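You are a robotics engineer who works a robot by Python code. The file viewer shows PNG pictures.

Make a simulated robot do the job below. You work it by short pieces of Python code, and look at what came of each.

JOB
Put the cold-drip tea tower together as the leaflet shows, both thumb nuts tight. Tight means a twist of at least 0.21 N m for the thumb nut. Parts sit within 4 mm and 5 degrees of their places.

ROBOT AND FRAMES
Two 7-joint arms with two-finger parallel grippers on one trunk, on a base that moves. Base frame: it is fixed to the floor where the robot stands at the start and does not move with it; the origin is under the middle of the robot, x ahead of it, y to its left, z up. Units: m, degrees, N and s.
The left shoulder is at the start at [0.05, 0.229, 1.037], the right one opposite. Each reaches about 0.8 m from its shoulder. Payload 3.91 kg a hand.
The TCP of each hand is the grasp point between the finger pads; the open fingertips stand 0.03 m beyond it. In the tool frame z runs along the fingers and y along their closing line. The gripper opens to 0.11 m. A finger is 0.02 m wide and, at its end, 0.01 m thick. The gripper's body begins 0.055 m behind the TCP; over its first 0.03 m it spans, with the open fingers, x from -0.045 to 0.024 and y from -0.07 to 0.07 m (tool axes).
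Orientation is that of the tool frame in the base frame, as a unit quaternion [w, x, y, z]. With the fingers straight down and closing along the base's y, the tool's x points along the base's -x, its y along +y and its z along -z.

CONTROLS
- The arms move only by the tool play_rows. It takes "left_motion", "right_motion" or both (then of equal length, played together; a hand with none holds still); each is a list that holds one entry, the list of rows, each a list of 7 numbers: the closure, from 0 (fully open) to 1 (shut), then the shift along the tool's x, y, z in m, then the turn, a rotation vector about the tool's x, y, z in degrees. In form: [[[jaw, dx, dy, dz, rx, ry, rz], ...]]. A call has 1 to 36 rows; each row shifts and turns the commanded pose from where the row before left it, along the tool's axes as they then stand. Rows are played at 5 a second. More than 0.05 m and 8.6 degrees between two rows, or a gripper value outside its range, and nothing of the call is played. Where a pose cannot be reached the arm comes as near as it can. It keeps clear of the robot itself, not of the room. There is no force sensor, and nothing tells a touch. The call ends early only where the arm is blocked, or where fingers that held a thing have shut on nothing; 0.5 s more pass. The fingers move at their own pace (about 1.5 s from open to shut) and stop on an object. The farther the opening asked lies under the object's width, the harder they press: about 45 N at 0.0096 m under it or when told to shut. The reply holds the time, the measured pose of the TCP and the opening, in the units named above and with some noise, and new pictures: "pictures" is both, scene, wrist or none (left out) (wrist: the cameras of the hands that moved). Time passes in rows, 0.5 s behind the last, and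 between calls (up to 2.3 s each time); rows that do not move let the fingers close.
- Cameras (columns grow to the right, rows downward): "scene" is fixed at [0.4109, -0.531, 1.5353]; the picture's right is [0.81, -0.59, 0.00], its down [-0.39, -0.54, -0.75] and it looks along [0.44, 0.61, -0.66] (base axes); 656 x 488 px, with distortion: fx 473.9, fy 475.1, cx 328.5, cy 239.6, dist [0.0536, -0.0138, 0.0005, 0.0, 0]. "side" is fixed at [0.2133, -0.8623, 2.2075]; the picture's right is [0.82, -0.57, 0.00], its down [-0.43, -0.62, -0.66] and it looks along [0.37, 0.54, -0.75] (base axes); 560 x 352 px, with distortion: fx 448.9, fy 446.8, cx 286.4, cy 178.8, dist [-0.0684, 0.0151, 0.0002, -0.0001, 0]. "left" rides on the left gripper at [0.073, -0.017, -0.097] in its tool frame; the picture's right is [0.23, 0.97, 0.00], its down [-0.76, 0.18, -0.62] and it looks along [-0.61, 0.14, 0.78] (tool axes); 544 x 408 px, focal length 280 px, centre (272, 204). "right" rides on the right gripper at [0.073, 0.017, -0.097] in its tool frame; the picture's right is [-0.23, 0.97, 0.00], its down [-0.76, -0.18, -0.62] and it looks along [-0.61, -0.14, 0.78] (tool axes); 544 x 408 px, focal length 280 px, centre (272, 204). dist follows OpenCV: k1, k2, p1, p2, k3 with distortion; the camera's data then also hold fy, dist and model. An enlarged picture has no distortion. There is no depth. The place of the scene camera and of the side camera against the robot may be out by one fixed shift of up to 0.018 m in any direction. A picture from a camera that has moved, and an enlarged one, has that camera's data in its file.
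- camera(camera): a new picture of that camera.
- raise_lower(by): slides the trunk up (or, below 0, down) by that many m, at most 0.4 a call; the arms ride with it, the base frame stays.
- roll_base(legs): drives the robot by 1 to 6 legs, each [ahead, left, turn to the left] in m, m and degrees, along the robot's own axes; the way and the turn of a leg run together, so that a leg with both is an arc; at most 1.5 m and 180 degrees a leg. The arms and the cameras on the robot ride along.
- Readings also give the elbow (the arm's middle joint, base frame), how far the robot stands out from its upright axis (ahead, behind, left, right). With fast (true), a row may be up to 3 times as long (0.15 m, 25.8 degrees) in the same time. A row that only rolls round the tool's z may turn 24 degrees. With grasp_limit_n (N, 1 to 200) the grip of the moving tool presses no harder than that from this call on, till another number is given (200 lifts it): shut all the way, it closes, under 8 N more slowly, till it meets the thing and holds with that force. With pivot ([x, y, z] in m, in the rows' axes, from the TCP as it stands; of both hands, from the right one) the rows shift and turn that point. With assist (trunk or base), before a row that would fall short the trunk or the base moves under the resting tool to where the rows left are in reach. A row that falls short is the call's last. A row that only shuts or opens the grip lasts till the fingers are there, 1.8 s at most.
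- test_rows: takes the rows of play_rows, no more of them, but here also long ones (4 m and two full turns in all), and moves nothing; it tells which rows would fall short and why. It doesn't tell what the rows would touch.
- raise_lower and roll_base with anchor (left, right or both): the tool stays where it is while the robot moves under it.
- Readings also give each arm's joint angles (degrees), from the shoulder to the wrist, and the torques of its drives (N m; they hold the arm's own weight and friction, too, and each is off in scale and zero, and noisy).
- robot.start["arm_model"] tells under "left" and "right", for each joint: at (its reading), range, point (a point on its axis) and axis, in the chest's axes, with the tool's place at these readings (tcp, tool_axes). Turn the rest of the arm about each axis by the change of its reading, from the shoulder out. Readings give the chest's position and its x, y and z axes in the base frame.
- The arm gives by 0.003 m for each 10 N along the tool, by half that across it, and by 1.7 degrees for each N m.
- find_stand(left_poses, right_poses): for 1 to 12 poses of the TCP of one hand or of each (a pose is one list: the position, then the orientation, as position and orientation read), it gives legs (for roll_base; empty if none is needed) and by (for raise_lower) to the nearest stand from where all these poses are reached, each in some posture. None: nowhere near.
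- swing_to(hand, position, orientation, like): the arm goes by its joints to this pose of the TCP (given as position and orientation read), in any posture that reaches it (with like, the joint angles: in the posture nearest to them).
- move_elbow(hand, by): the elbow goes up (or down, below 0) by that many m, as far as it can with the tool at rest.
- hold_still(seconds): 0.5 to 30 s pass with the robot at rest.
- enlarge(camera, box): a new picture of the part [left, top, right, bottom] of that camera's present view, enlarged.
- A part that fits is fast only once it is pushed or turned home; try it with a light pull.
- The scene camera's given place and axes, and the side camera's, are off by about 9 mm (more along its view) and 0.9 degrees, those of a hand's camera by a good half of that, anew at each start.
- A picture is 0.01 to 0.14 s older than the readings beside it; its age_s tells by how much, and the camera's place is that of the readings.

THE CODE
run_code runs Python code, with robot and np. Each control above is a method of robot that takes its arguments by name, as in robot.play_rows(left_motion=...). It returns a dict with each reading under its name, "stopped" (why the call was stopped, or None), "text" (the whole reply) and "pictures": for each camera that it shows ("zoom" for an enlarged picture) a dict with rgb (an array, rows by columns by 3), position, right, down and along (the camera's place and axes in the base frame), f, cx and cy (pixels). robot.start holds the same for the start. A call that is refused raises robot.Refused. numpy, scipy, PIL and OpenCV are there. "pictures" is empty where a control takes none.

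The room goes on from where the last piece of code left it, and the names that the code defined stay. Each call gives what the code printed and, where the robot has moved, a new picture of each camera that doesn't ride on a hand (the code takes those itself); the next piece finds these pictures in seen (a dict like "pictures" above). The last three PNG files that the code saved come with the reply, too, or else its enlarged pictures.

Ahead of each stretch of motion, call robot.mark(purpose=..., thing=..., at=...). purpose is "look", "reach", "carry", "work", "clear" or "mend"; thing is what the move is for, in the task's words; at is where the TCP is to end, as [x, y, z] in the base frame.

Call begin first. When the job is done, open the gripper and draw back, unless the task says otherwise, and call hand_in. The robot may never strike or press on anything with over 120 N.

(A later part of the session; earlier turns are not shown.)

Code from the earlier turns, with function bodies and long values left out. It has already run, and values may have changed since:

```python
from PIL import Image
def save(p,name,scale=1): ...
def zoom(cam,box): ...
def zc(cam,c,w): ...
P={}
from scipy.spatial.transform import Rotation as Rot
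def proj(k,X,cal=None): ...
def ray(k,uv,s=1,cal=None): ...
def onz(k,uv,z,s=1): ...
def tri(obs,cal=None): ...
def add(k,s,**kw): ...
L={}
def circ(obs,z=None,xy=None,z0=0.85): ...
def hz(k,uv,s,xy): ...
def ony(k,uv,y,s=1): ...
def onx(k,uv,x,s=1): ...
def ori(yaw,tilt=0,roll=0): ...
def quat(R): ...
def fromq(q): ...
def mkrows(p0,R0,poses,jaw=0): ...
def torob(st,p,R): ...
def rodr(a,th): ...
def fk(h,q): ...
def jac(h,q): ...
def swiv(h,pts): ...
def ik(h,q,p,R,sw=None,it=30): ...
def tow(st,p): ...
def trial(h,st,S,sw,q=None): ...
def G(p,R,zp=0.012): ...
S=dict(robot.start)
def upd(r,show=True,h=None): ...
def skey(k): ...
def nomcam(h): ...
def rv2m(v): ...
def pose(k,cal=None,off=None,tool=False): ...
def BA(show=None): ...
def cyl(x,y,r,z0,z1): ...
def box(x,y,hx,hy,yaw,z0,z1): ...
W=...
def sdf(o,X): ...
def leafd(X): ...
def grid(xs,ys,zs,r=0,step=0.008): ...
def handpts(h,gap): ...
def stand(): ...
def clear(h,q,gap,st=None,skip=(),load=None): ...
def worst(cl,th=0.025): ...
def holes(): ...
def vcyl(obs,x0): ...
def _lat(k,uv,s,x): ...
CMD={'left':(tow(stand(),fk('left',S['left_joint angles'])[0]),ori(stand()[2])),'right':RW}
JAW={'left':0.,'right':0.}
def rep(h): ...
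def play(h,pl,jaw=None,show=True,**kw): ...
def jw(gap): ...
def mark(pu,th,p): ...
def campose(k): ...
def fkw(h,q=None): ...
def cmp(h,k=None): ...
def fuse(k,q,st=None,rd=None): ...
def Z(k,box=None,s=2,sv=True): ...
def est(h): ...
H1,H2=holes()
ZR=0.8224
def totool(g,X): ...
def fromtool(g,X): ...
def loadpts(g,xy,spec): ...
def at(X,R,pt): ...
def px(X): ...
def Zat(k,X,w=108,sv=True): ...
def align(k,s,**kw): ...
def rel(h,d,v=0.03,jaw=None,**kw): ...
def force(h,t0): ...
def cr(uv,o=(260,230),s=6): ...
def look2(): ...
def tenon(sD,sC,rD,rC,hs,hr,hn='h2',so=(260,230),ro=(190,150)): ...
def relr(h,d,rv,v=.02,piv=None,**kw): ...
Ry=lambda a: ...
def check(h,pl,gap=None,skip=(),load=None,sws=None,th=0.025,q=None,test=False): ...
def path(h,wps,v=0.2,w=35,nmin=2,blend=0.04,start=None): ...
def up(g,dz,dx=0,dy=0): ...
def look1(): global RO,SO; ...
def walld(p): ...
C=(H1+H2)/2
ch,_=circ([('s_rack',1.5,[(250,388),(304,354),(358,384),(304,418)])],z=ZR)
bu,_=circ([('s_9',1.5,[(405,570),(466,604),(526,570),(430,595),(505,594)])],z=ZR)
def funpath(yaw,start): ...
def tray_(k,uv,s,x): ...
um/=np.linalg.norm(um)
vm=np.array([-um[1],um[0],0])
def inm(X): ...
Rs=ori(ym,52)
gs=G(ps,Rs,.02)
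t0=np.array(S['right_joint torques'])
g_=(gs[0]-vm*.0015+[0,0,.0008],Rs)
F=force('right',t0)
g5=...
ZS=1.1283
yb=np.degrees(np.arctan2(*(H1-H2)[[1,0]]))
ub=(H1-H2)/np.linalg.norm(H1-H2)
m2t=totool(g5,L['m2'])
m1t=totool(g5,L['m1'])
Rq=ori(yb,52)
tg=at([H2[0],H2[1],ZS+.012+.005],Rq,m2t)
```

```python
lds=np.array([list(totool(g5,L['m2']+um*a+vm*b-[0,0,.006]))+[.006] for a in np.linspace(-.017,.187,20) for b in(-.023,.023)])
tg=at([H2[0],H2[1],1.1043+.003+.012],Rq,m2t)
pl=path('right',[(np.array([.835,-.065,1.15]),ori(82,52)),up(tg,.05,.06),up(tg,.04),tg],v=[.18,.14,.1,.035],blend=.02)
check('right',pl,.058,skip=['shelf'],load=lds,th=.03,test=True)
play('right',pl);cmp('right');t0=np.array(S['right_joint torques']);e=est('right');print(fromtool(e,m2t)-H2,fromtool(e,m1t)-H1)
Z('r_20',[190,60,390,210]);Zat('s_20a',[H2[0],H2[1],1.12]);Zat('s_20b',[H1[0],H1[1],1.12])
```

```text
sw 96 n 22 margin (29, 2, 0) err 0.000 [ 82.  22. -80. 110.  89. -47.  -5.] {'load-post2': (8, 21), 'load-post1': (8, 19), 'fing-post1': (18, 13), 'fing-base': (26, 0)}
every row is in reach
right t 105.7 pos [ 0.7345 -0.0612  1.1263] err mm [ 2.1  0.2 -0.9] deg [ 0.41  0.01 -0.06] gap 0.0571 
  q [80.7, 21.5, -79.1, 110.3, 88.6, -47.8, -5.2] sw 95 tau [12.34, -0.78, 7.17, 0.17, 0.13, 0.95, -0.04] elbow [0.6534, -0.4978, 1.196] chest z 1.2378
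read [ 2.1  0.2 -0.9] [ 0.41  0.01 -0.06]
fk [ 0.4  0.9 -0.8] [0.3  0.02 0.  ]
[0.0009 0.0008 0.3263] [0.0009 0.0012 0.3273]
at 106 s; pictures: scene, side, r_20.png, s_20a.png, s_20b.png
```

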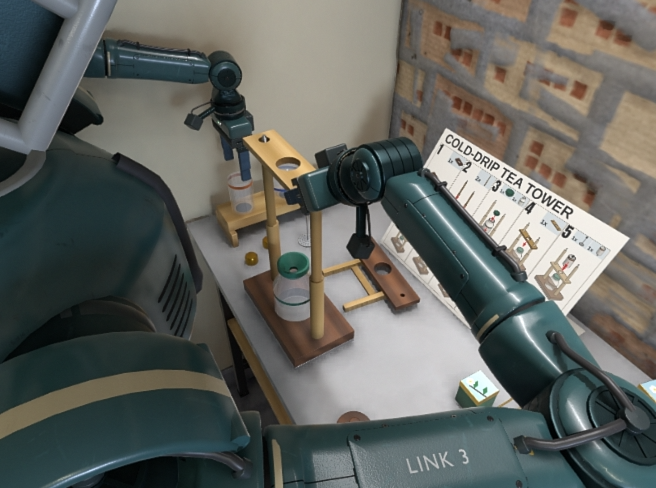

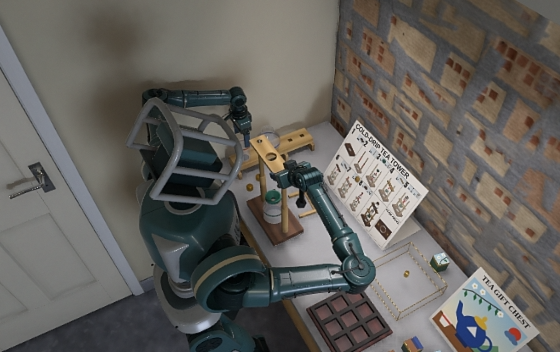

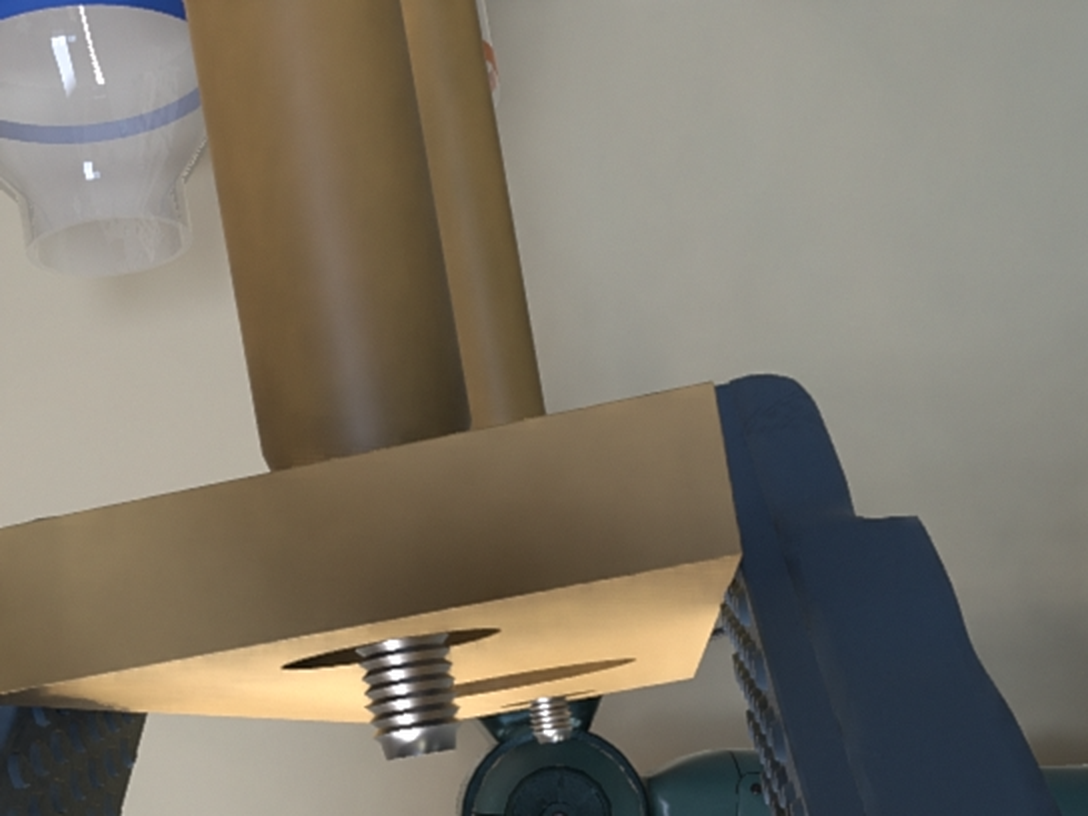

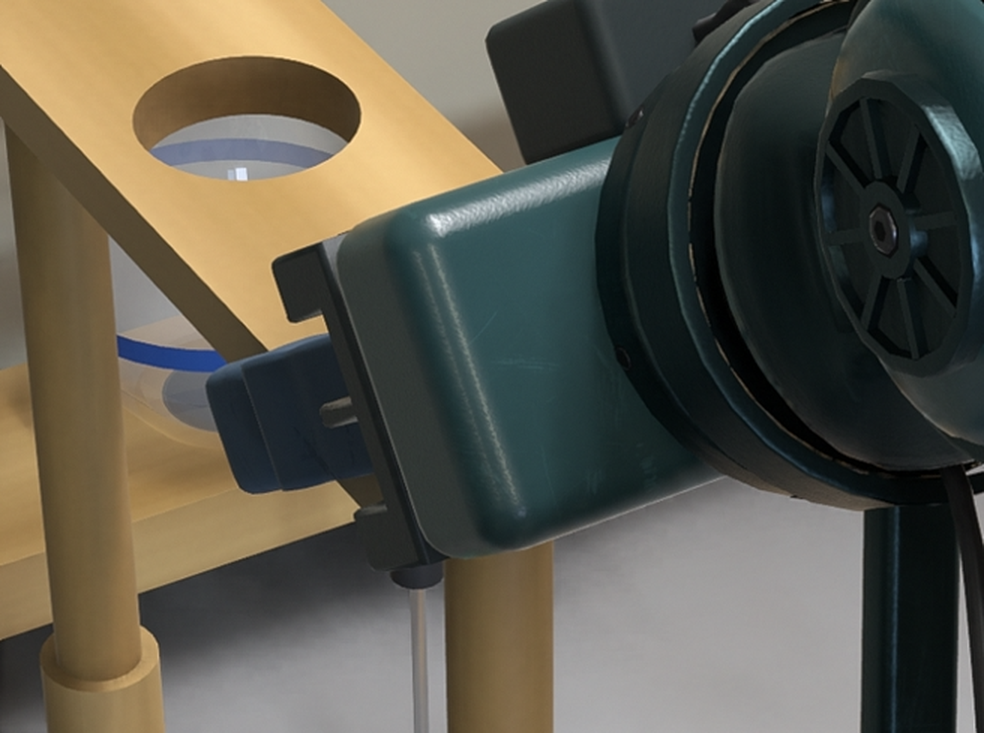

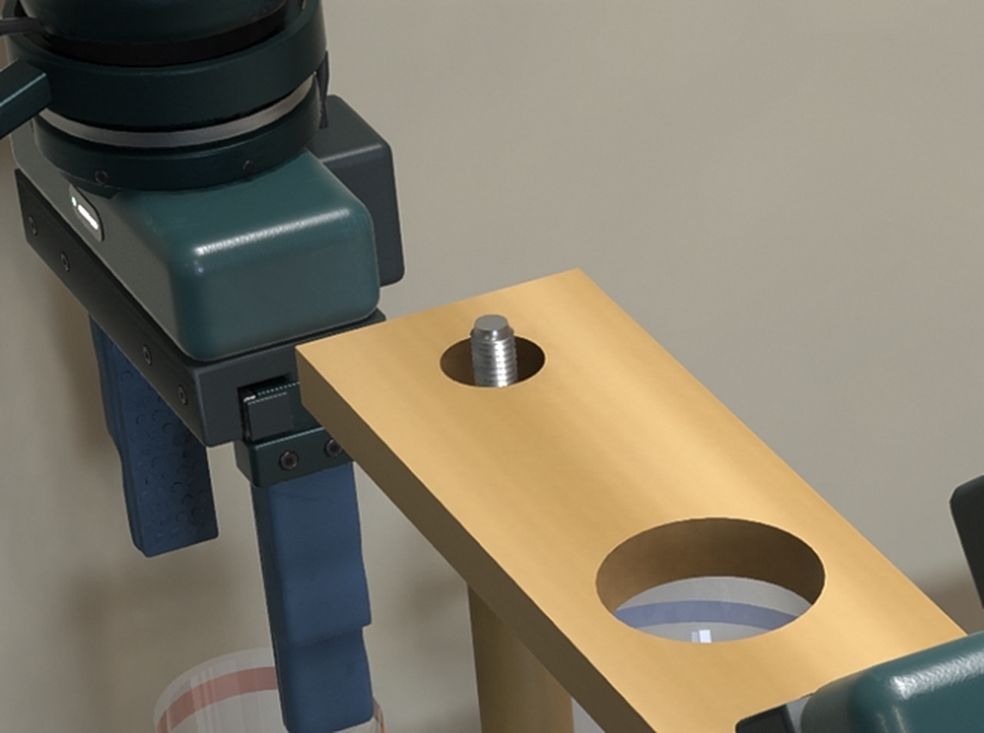

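```python
def tri2(o):
    X=tri(o);return X,[np.round(proj(k,X)*s-uv,1) for k,uv,s in o]
hf,e1=tri2([('r_20',(551,698),2),('s_20b',(493,361),1.5)]);sf,e2=tri2([('r_20',(554,742),2),('s_20b',(490.5,321),1.5)]);print(hf-H1,e1,sf-H1,e2,'far stud-hole',sf-hf)
sn,e3=tri2([('r_20',(421,755),2),('s_9',(689,514),1.5)]);print(sn-H2,e3)
hn=hf-ub*.17; print('near hole',hz('r_20',(391,648.5),2,hn),hz('r_20',(421,755),2,hn), 'spacing studs',np.linalg.norm((sf-sn)[:2]))
print(circ([('s_20b',1.5,[(440,363),(546,358),(493,387),(465,342),(520,338)])],z=hf[2]),hz('r_20',(215,150),2,sn),hz('r_20',(424,150),2,sn))
```

```text
[-0.0006 -0.0003  0.329 ] [array([-1.3,  1.2]), array([-1.4,  1.3])] [-0.0001 -0.0005  0.3373] [array([ 0.2, -0.1]), array([ 0.2, -0.1])] far stud-hole [ 0.0005 -0.0001  0.0083]
[-0.0005 -0.0011  0.3369] [array([-0.6,  0.4]), array([-0.3,  0.2])]
near hole (1.1199, 0.0011) (1.1291, 0.0001) spacing studs 0.17022500379577005
(array([0.7466, 0.1099, 1.1211, 0.0094]), 0.28) (1.0771, 0.0083) (1.0799, -0.0088)
at 106 s; pictures: none, as the robot has not moved
```

```python
relr('right',[-.001,0,-.002],[-.1,0,-.5],piv=np.r_[H2[:2],1.12]);cmp('right')
def lookS(name='a.png'):
    Z('r_20',[190,60,390,210],sv=False);Zat('s_20b',[H1[0],H1[1],1.12],sv=False)
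    im=Image.new('RGB',(1240,400));im.paste(Image.fromarray(P['r_20']['rgb']).crop((120,290,320,390)).resize((800,400),Image.LANCZOS),(0,0));im.paste(Image.fromarray(P['s_20b']['rgb']).crop((275,195,385,295)).resize((440,400),Image.LANCZOS),(800,0));im.save(name)
lookS()
```

```text
right t 106.5 pos [ 0.7322 -0.0604  1.1251] err mm [ 0.8  1.  -0.1] deg [0.44 0.08 0.11] gap 0.0571 
  q [80.7, 21.6, -79.4, 110.9, 87.5, -47.6, -3.8] sw 96 tau [11.96, -0.62, 6.91, 0.55, 0.02, 0.98, 0.0] elbow [0.6579, -0.4995, 1.1897] chest z 1.2378
read [ 0.8  1.  -0.1] [0.44 0.08 0.11]
fk [-0.2  0.9 -0.4] [ 0.3   0.05 -0.02]
at 107 s; pictures: scene, side, a.png
```

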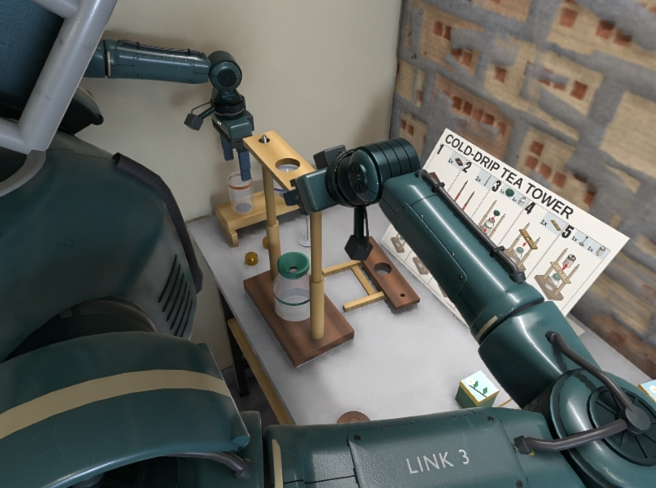

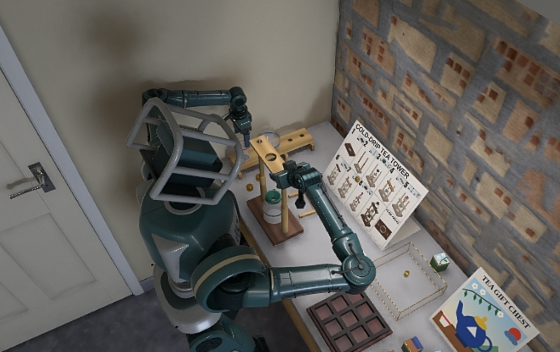

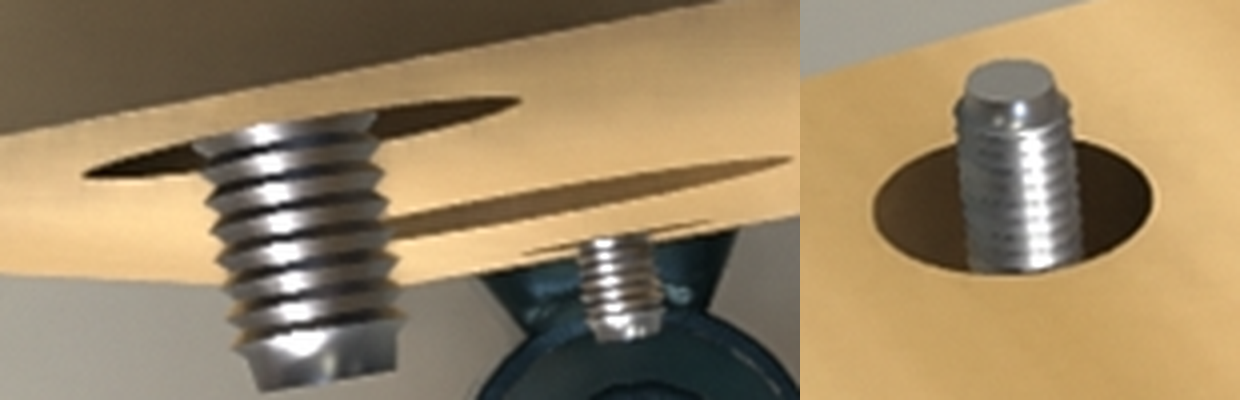

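```python
c0=CMD['right'];R_=Rot.from_euler('z',.1,degrees=True)*c0[1]
play('right',path('right',[(c0[0]+[.0005,-.0003,-.0005],R_),(c0[0]+[.0005,-.0003,-.007],R_)],v=[.004,.015],blend=.001));cmp('right');print(force('right',t0));lookS()
```

```text
right t 107.8 pos [ 0.7312 -0.0611  1.1175] err mm [-0.7  0.6 -0.7] deg [ 0.07 -0.05 -0.06] gap 0.0571 
  q [80.0, 21.6, -79.9, 110.9, 86.7, -47.2, -4.0] sw 96 tau [11.81, -0.62, 7.32, 0.34, 0.14, 0.98, -0.08] elbow [0.6523, -0.4996, 1.186] chest z 1.2378
read [-0.7  0.6 -0.7] [ 0.07 -0.05 -0.06]
fk [-0.9  1.5 -0.2] [ 0.21 -0.01 -0.07]
[-0.1  0.1  0. ]
at 108 s; pictures: scene, side, a.png
```

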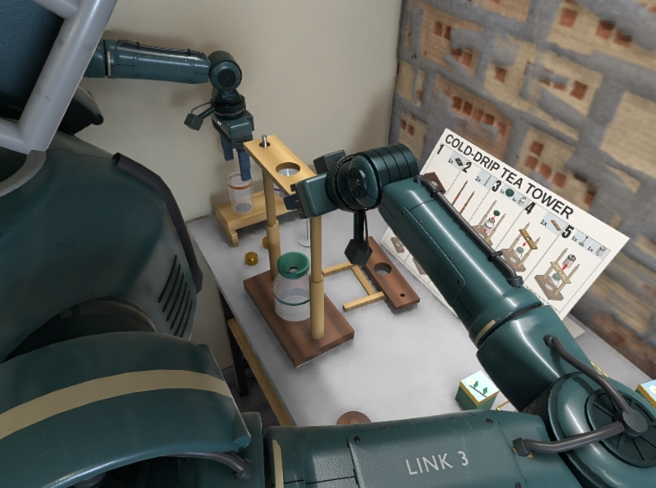

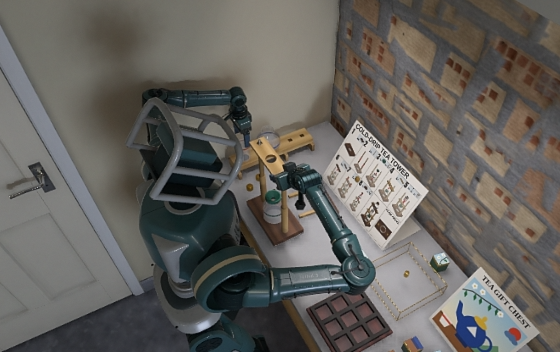

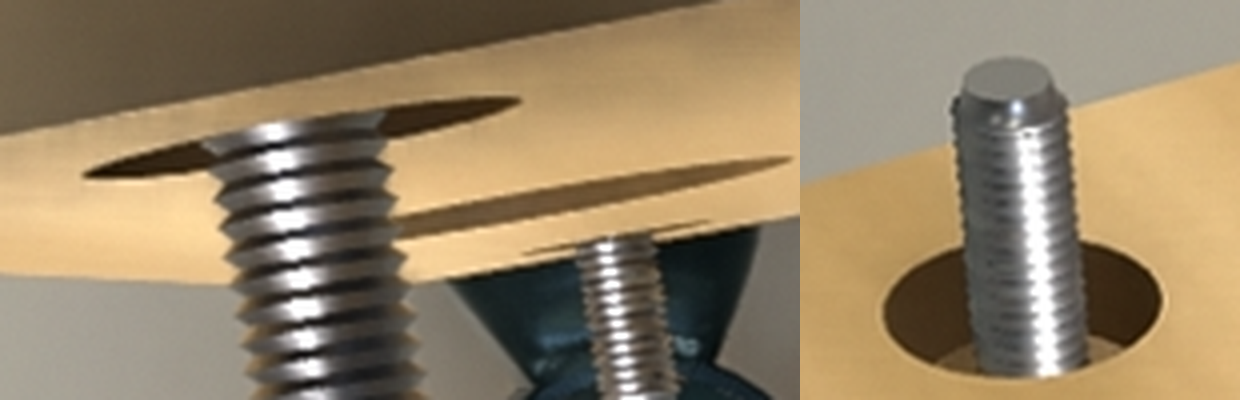

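```python
check('right',path('right',[up(CMD['right'],-.157)]),.058,skip=['shelf'],th=.03)
def ez(h): return (est(h)[0]-CMD[h][0])[2]
rel('right',[0.0002,-.0003,-.02],v=.04,show=False);print(ez('right'),force('right',t0))
if ez('right')<.0015:
    rel('right',[0,0,-.131],v=.07);cmp('right');t0=np.array(S['right_joint torques']);print(fromtool(est('right'),m2t))
    if ez('right')<.0015:
        rel('right',[0,0,-.0065],v=.02);cmp('right');print(force('right',t0),fromtool(est('right'),m2t))
Z('r_21',[130,80,430,305],s=1.5);Z('s_21',[240,190,350,300])
```

```text
sw 93 n 7 margin (33, 4, 0) err 0.000 [ 65.  21. -91. 103.  76. -35. -15.] {'body-post1': (12, 6), 'fing-post1': (16, 6)}
0.00018936378942568943 [ 0.6  2.5 -1.6]
right t 112.1 pos [ 0.7312 -0.0619  0.9671] err mm [-0.9  0.1 -0.1] deg [ 0.18  0.05 -0.1 ] gap 0.0571 
  q [64.5, 21.5, -90.0, 103.4, 75.9, -35.2, -14.2] sw 92 tau [11.15, -1.76, 6.48, 2.24, 0.17, 0.99, -0.05] elbow [0.632, -0.4975, 1.11] chest z 1.2369
read [-0.9  0.1 -0.1] [ 0.18  0.05 -0.1 ]
fk [ 0.1  1.1 -1.1] [ 0.23 -0.02 -0.17]
[ 0.7321 -0.0585  0.9584]
right t 113.0 pos [ 0.7319 -0.0617  0.9617] err mm [-0.2  0.3  1. ] deg [ 0.18  0.05 -0.1 ] gap 0.0571 
  q [64.0, 21.4, -90.3, 102.8, 75.9, -34.8, -14.9] sw 92 tau [10.23, -1.59, 5.71, 1.58, 0.15, 0.69, -0.12] elbow [0.628, -0.4967, 1.1089] chest z 1.237
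read [-0.2  0.3  1. ] [ 0.18  0.05 -0.1 ]
fk [ 0.4  0.8 -0.3] [ 0.15 -0.02 -0.15]
[ 0.2  0.5 -2.5] [ 0.7325 -0.0586  0.9528]
at 113 s; pictures: scene, side, r_21.png, s_21.png
```

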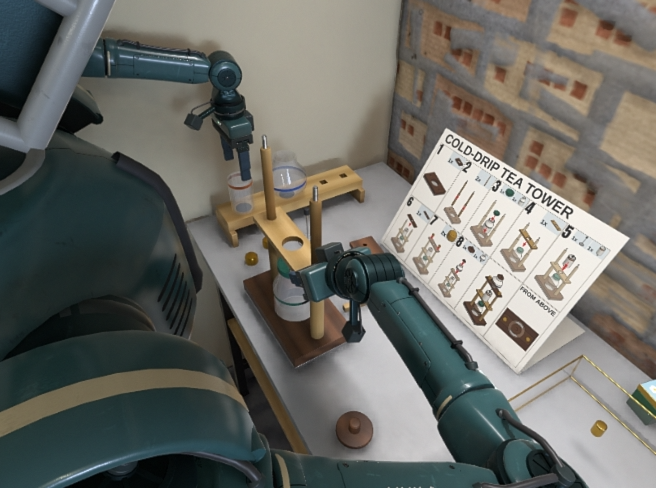

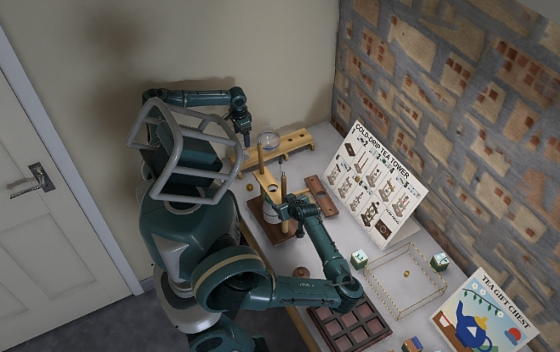

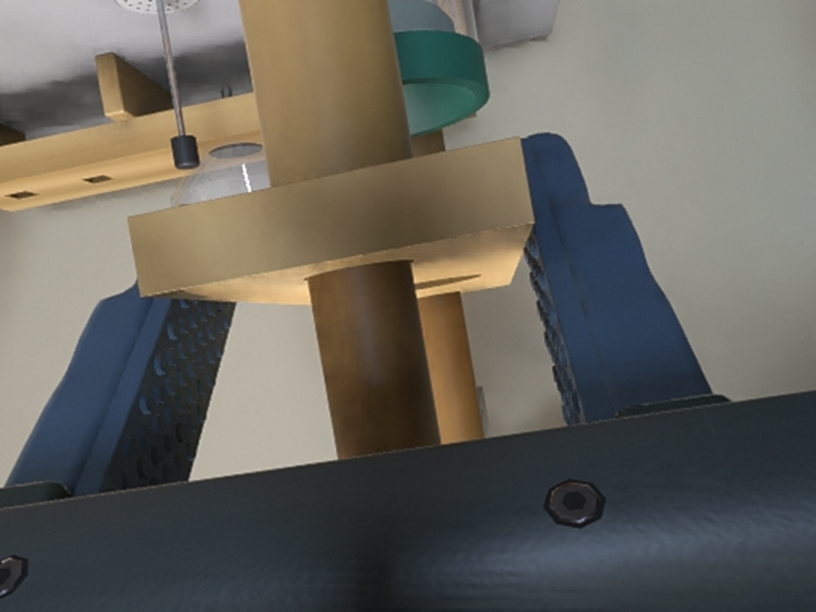

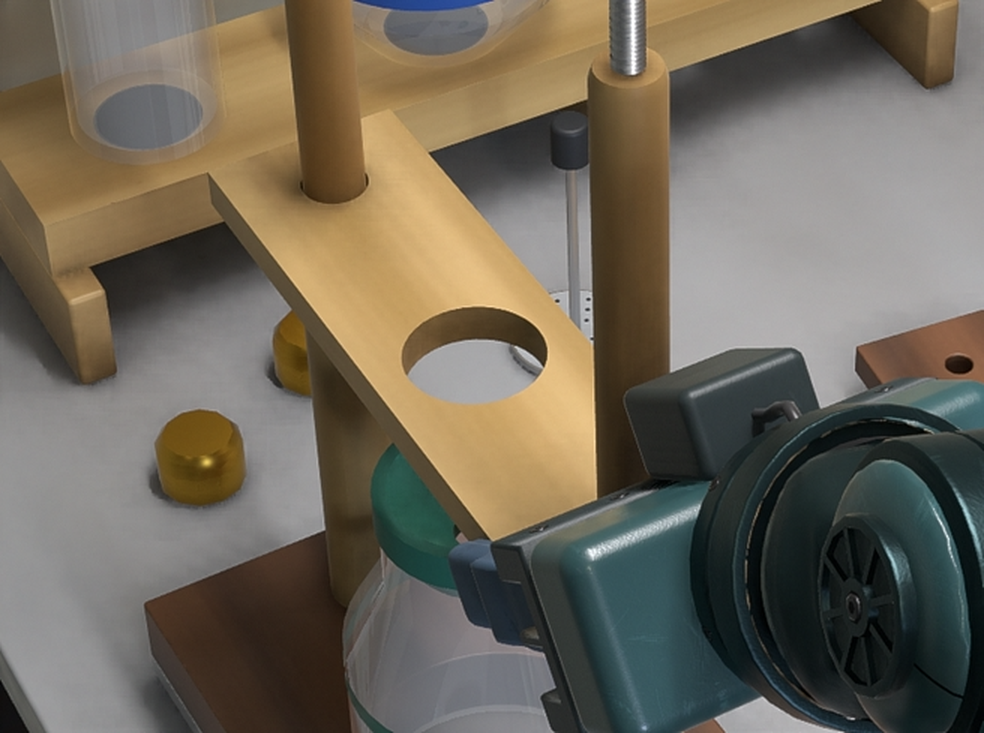

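```python
mark('clear','light shelf',[.85,-.25,.90])
play('right',[CMD['right']],jw(.072),show=False)
W['shelf']=[box(C[0],C[1],.029,.108,-4.8,.942,.9542)]
c0=CMD['right'];pl=path('right',[(c0[0]-ub*.06+[0,0,.008],c0[1]),(np.array([.85,-.25,.90]),ori(63,52))],v=[.09,.16],blend=.02)
check('right',pl,.072);play('right',pl)
Z('l_22',[190,40,370,200]);Z('s_22',[240,190,350,300])
```

```text
sw 86 n 12 margin (35, 4, 3) err 0.000 [ 58.  39. -85.  89.  95. -27. -38.] {'fing-shelf': (7, 0), 'body-post1': (16, 0), 'fing-post1': (23, 0)}
right t 116.5 pos [ 0.8496 -0.2502  0.8979] err mm [-0.4 -0.2 -2.1] deg [ 0.27 -0.    0.02] gap 0.0723 
  q [57.3, 39.3, -84.3, 88.9, 95.9, -27.2, -39.2] sw 86 tau [12.45, 1.06, 5.78, 2.36, 0.2, 0.67, -0.01] elbow [0.5704, -0.577, 1.1006] chest z 1.2366
at 116 s; pictures: scene, side, l_22.png, s_22.png
```

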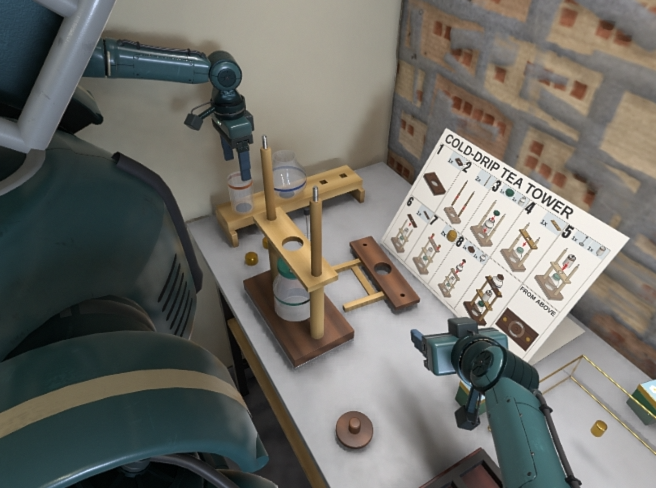

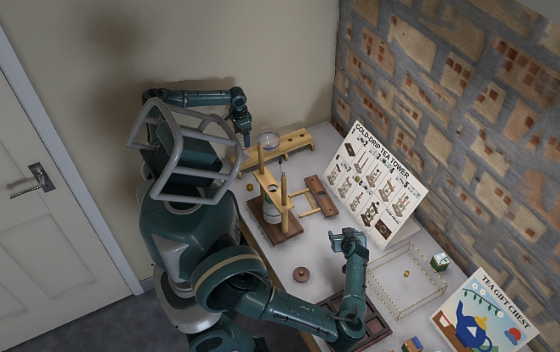

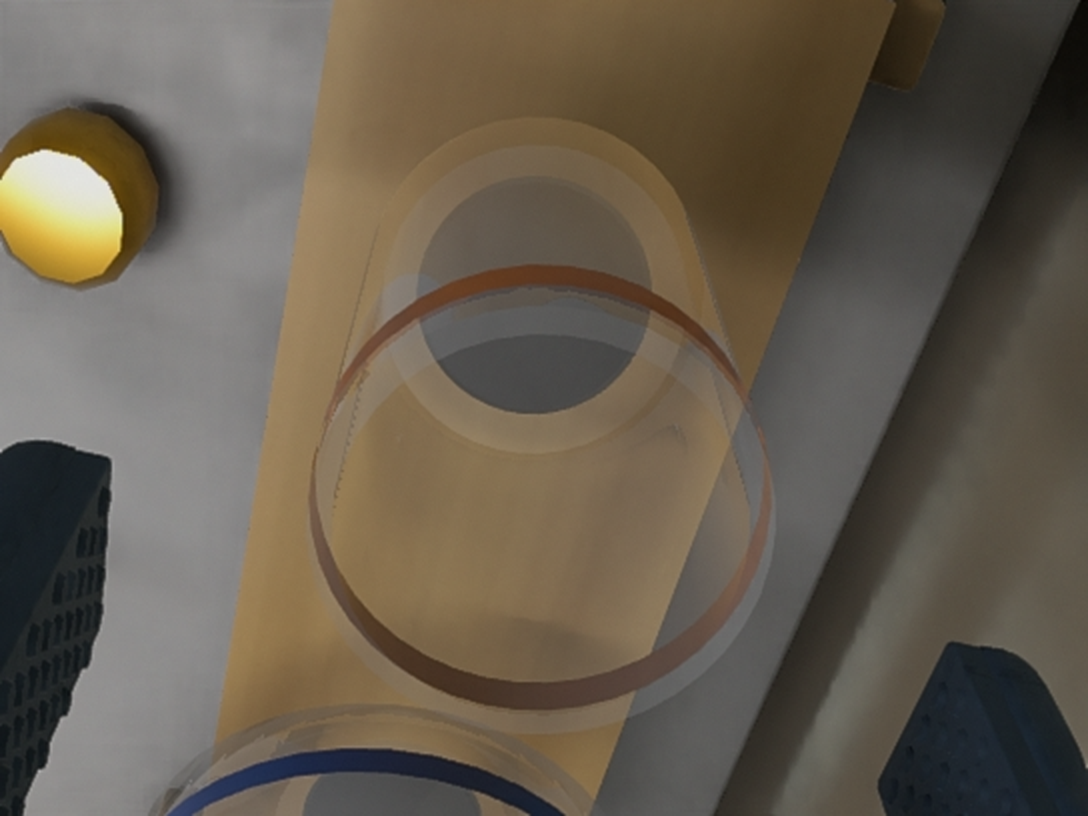

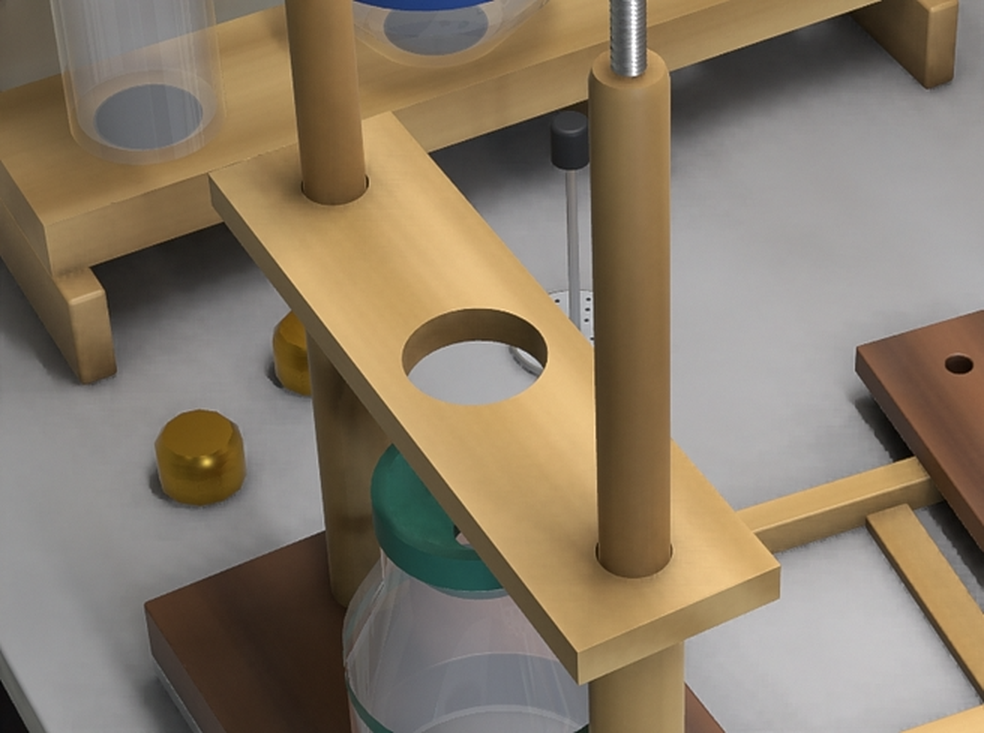

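```python
ZSH=.9542
sh,_=circ([('s_22',1.5,[(402,358),(474,309),(548,355),(475,406)])],z=ZSH);print('shelf hole',sh,sh[:2]-C[:2])
ct,_=circ([('l_22',2,[(308,520),(540,305),(777,520),(545,735)]),('s_9',1.5,[(6,447),(100,393),(199,440),(100,492)])]);print('chamber top',ct,_,circ([('l_22',2,[(416,295),(534,176),(652,295),(535,414)])],z=ZR),circ([('l_22',2,[(335,520),(540,334),(750,520)])],z=ct[2]))
print(circ([('l_22',2,[(313,470),(540,265),(768,470),(540,684)]),('s_rack',1.5,[(200,232),(281,269),(362,222),(281,176)])]))
Rh=ori(-5,0); gh=(np.array([ct[0],ct[1],.897]),Rh)
ldh=np.vstack([loadpts(gh,ct[:2]+[.022*np.cos(a),.022*np.sin(a)],[(z,.006) for z in(.828,.86,.9)]) for a in np.arange(0,6.28,.4)]+[loadpts(gh,ct,[(.794,.004),(.822,.019)])])
seath=totool(gh,[ct[0],ct[1],ZR]); Rq=ori(-25,0); tg=at([sh[0],sh[1],ZSH+.022],Rq,seath)
q=check('left',path('left',[gh]),.085)
def chpath(st_): return path('left',[up(gh,.05),(np.array([.82,.23,1.075]),ori(-10)),(np.array([.835,.10,1.095]),ori(-20)),(np.array([.80,.035,1.085]),Rq),up(tg,.028),tg],v=[.07,.17,.17,.14,.1,.04],blend=.025,start=st_)
check('left',chpath(gh),.057,q=q,skip=['chamber','rack'],load=ldh,th=.035)
```

```text
shelf hole [0.7401 0.0262 0.9542 0.0195] [0.0004 0.0005]
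chamber top [0.7903 0.3299 0.9091 0.0274] 1.49 (array([0.7906, 0.33  , 0.8224, 0.0195]), 0.06) (array([0.7895, 0.33  , 0.9091, 0.0244]), 0.0)
(array([0.7902, 0.3301, 0.8953, 0.0284]), 0.47)
sw 87 n 4 margin (40, 6, 0) err 0.000 [ 69.  81. -94.  88.  87. -66.   9.] {'fing-chamber': (11, 1), 'fore-wall': (19, 0)}
sw 89 n 25 margin (17, 6, 12) err 0.000 [ 85.  57. -83. 124.  89. -94.  49.] {'load-shelf': (-10, 24), 'body-post2': (14, 19), 'body-post1': (16, 20), 'fore-wall': (20, 4), 'fing-post2': (30, 19), 'fing-post1': (31, 20), 'load-table': (35, 0), 'load-bulb': (35, 5)}
at 116 s; pictures: none, as the robot has not moved
```

```python
mark('reach','tea chamber',gh[0])
play('left',path('left',[up(gh,.001,.0008,-.0007)],v=.1));
play('left',[CMD['left']],1.0,grasp_limit_n=25);cmp('left');g6=est('left');Z('l_23',[170,70,390,235],s=1)
seath=totool(g6,[ct[0],ct[1],ZR]);print(seath);seath[1]=0;tg=at([sh[0],sh[1],ZSH+.022],Rq,seath)
mark('carry','tea chamber',tg[0]-[0,0,.022])
play('left',chpath(CMD['left']));cmp('left');t0=np.array(S['left_joint torques']);print(fromtool(est('left'),seath)-sh[:3])
Z('l_24',[170,70,390,235]);Z('s_24',[235,180,345,262])
```

```text
left t 118.1 pos [0.7891 0.3313 0.8967] err mm [-2.   2.1 -1.3] deg [-0.24 -0.22  0.19] gap 0.085 
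  q [74.3, 81.2, -99.7, 88.1, 88.4, -64.5, 8.7] sw 88 tau [5.71, 3.05, 6.1, 1.84, -0.31, 0.27, -0.28] elbow [0.5208, 0.3781, 1.215] chest z 1.2372
left t 119.9 pos [0.7894 0.3309 0.8968] err mm [-1.7  1.7 -1.2] deg [-0.24 -0.22  0.07] gap 0.0558 
  q [74.2, 81.2, -99.6, 88.1, 88.3, -64.5, 8.8] sw 88 tau [6.52, 2.36, 5.48, 1.04, -0.31, 0.17, -0.35] elbow [0.5208, 0.3781, 1.215] chest z 1.2372
read [-1.7  1.7 -1.2] [-0.24 -0.22  0.07]
fk [-1.6  2.3 -1.2] [-0.1  -0.21  0.12]
[-0.0007 -0.0012  0.0744]
left t 125.2 pos [0.738  0.0278 1.0511] err mm [-1.5  1.3  0.5] deg [ 0.11 -0.02  0.04] gap 0.0558 
  q [89.8, 57.1, -89.1, 125.0, 90.3, -90.7, 49.0] sw 92 tau [8.88, 0.17, 6.39, 1.09, -0.32, 0.15, -0.31] elbow [0.6347, 0.3088, 1.2357] chest z 1.2382
read [-1.5  1.3  0.5] [ 0.11 -0.02  0.04]
fk [-2.3  0.5 -0.5] [ 0.04 -0.02 -0.1 ]
[-0.0021  0.0008  0.0217]
at 125 s; pictures: scene, side, l_23.png, l_24.png, s_24.png
```

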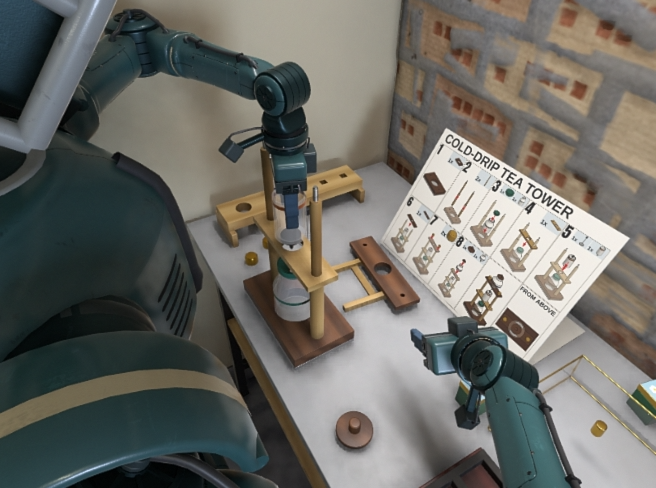

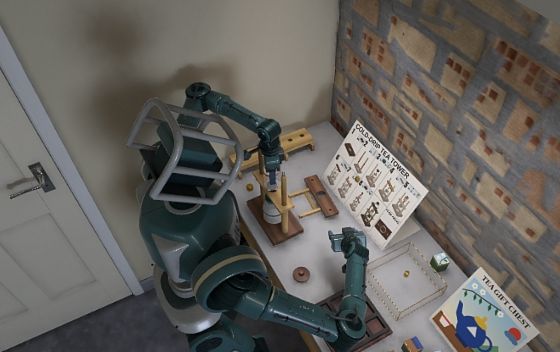

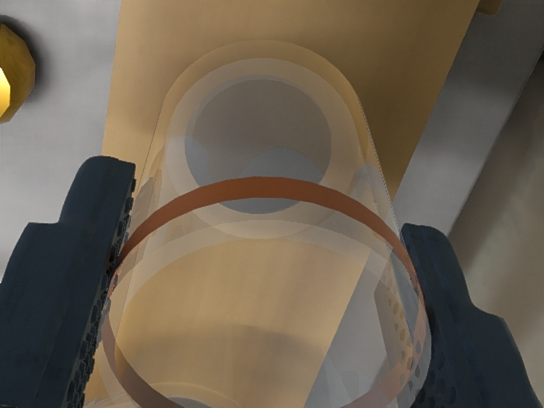

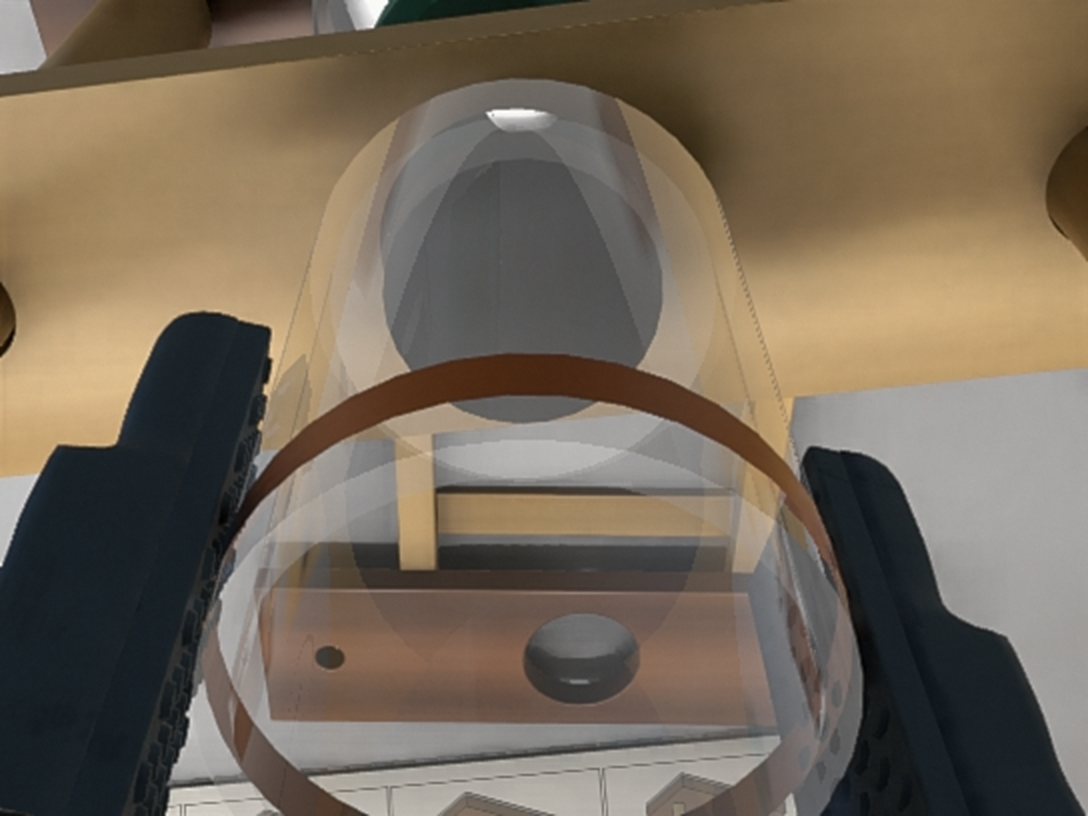

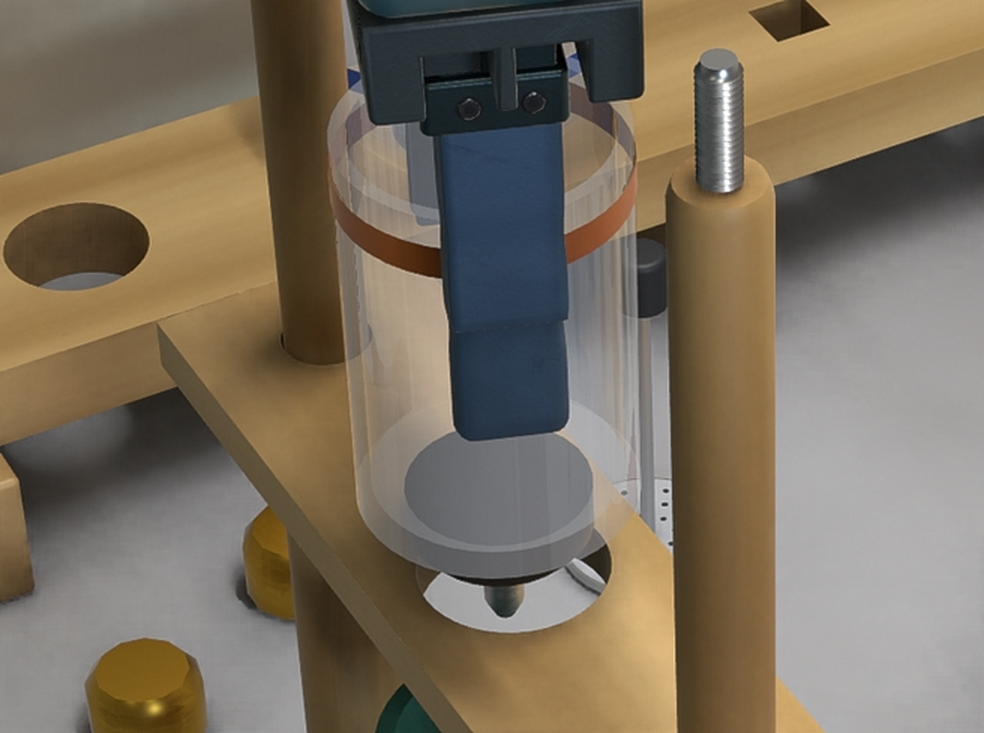

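```python
pg,er=circ([('s_24',1.5,[(404,485),(593,480),(500,546),(430,447)]),('l_24',2,[(383,290),(523,158),(662,290),(523,423)])],z0=.976);print(pg,er,pg[:3]-sh[:3],hz('s_24',(505,612),1.5,sh))
d=sh[:2]-pg[:2]; d=(d+np.array([.0021,-.0008]))/2;print(d)
c0=CMD['left'];play('left',path('left',[up(c0,-.003,*d),up(c0,-.014,*d)],v=.02,blend=.002));print(force('left',t0),ez('left'))
if ez('left')<.001:
    rel('left',[0,0,-.0088],v=.02);print(force('left',t0),ez('left'),fromtool(est('left'),seath)-sh[:3])
Z('s_25',[235,180,345,262])
```

```text
[0.7381 0.0269 0.9766 0.0183] 0.2 [-0.002   0.0007  0.0224] (0.9424, -0.0023)
[ 0.0021 -0.0007]
left t 126.9 pos [0.7393 0.0274 1.0366] err mm [-2.3  1.6 -0. ] deg [0.   0.   0.04] gap 0.0558 
  q [88.0, 57.0, -90.0, 124.4, 88.2, -89.3, 48.6] sw 92 tau [9.01, -0.41, 5.35, 1.38, -0.37, 0.13, -0.27] elbow [0.637, 0.309, 1.2281] chest z 1.2382
[ 0.   0.  -1.8] -0.000678125594247847
left t 128.0 pos [0.7403 0.0249 1.0288] err mm [-1.3 -0.9  1. ] deg [ 0.11 -0.02  0.04] gap 0.0558 
  q [87.1, 56.7, -90.5, 124.2, 87.0, -88.5, 48.6] sw 92 tau [8.53, 0.23, 5.48, 1.82, -0.44, 0.21, -0.37] elbow [0.6367, 0.3077, 1.2281] chest z 1.2383
[ 0.3 -0.2 -2.4] 0.0005565949298336204 [ 0.0008 -0.0005 -0.0002]
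at 128 s; pictures: scene, side, s_25.png
```

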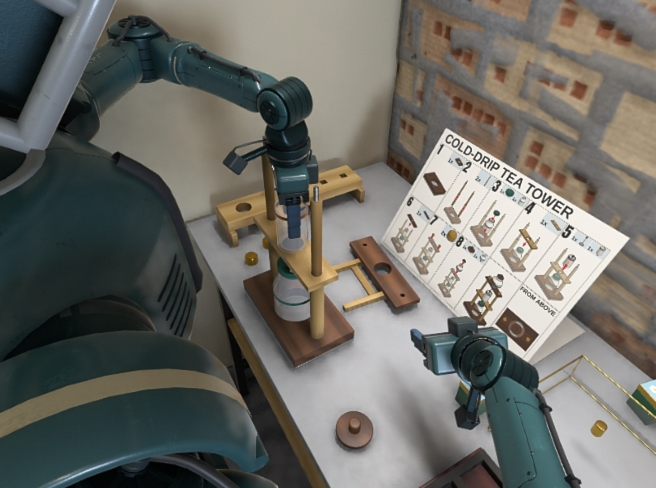

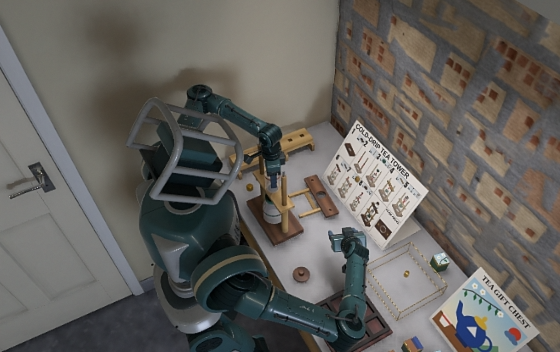

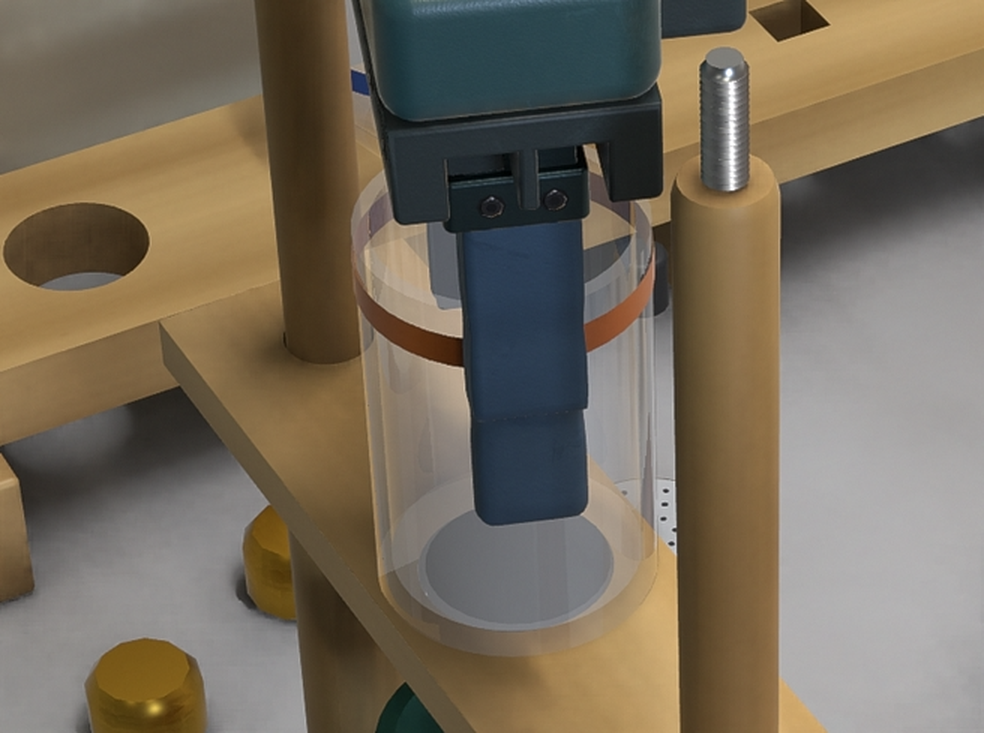

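```python
mark('clear','tea chamber',CMD['left'][0]+[.02,0,.06])
play('left',[CMD['left']],jw(.074),show=False)
W['chamber']=[cyl(sh[0],sh[1],.0285,.954,1.04)]
pfl=np.array([L['filt'][0],L['filt'][1],.8505]);Rl=ori(-25,0);gl=G(pfl,Rl,.022);pre=up(gl,.04)
c0=CMD['left'];pl=path('left',[up(c0,.055),(np.array([.81,.04,1.095]),Rl),(np.array([.875,.15,1.06]),Rl),up(pre,.03),pre],v=[.09,.14,.17,.17,.1],blend=.02)
check('left',pl+[gl],.074,th=.035)
mark('reach','filter',gl[0])
play('left',pl,[jw(.074)]*6+[jw(.04)]*(len(pl)-6));cmp('left')
Z('l_26',[190,110,370,250]);Z('s_26',[235,180,345,262])
```

```text
sw 90 n 19 margin (19, 6, 6) err 0.000 [ 72.  56. -95.  75.  85. -68.   2.] {'fing-chamber': (8, 0), 'fing-bulb': (14, 18), 'body-post2': (15, 3), 'body-post1': (16, 1), 'fing-post1': (24, 1), 'fing-post2': (24, 0), 'fing-filt': (30, 18), 'body-bulb': (30, 18), 'fing-rack': (34, 18)}
left t 132.7 pos [0.8865 0.2029 0.9115] err mm [-0.   1.5 -1. ] deg [-0.2   0.16 -0.18] gap 0.0403 
  q [75.1, 58.8, -93.1, 79.0, 85.5, -73.1, 2.1] sw 87 tau [10.86, 1.91, 6.01, 1.6, -0.41, 0.19, -0.26] elbow [0.625, 0.3156, 1.1903] chest z 1.2378
read [-0.   1.5 -1. ] [-0.2   0.16 -0.18]
fk [-0.8  1.  -1.6] [-0.16  0.19 -0.15]
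at 133 s; pictures: scene, side, l_26.png, s_26.png
```

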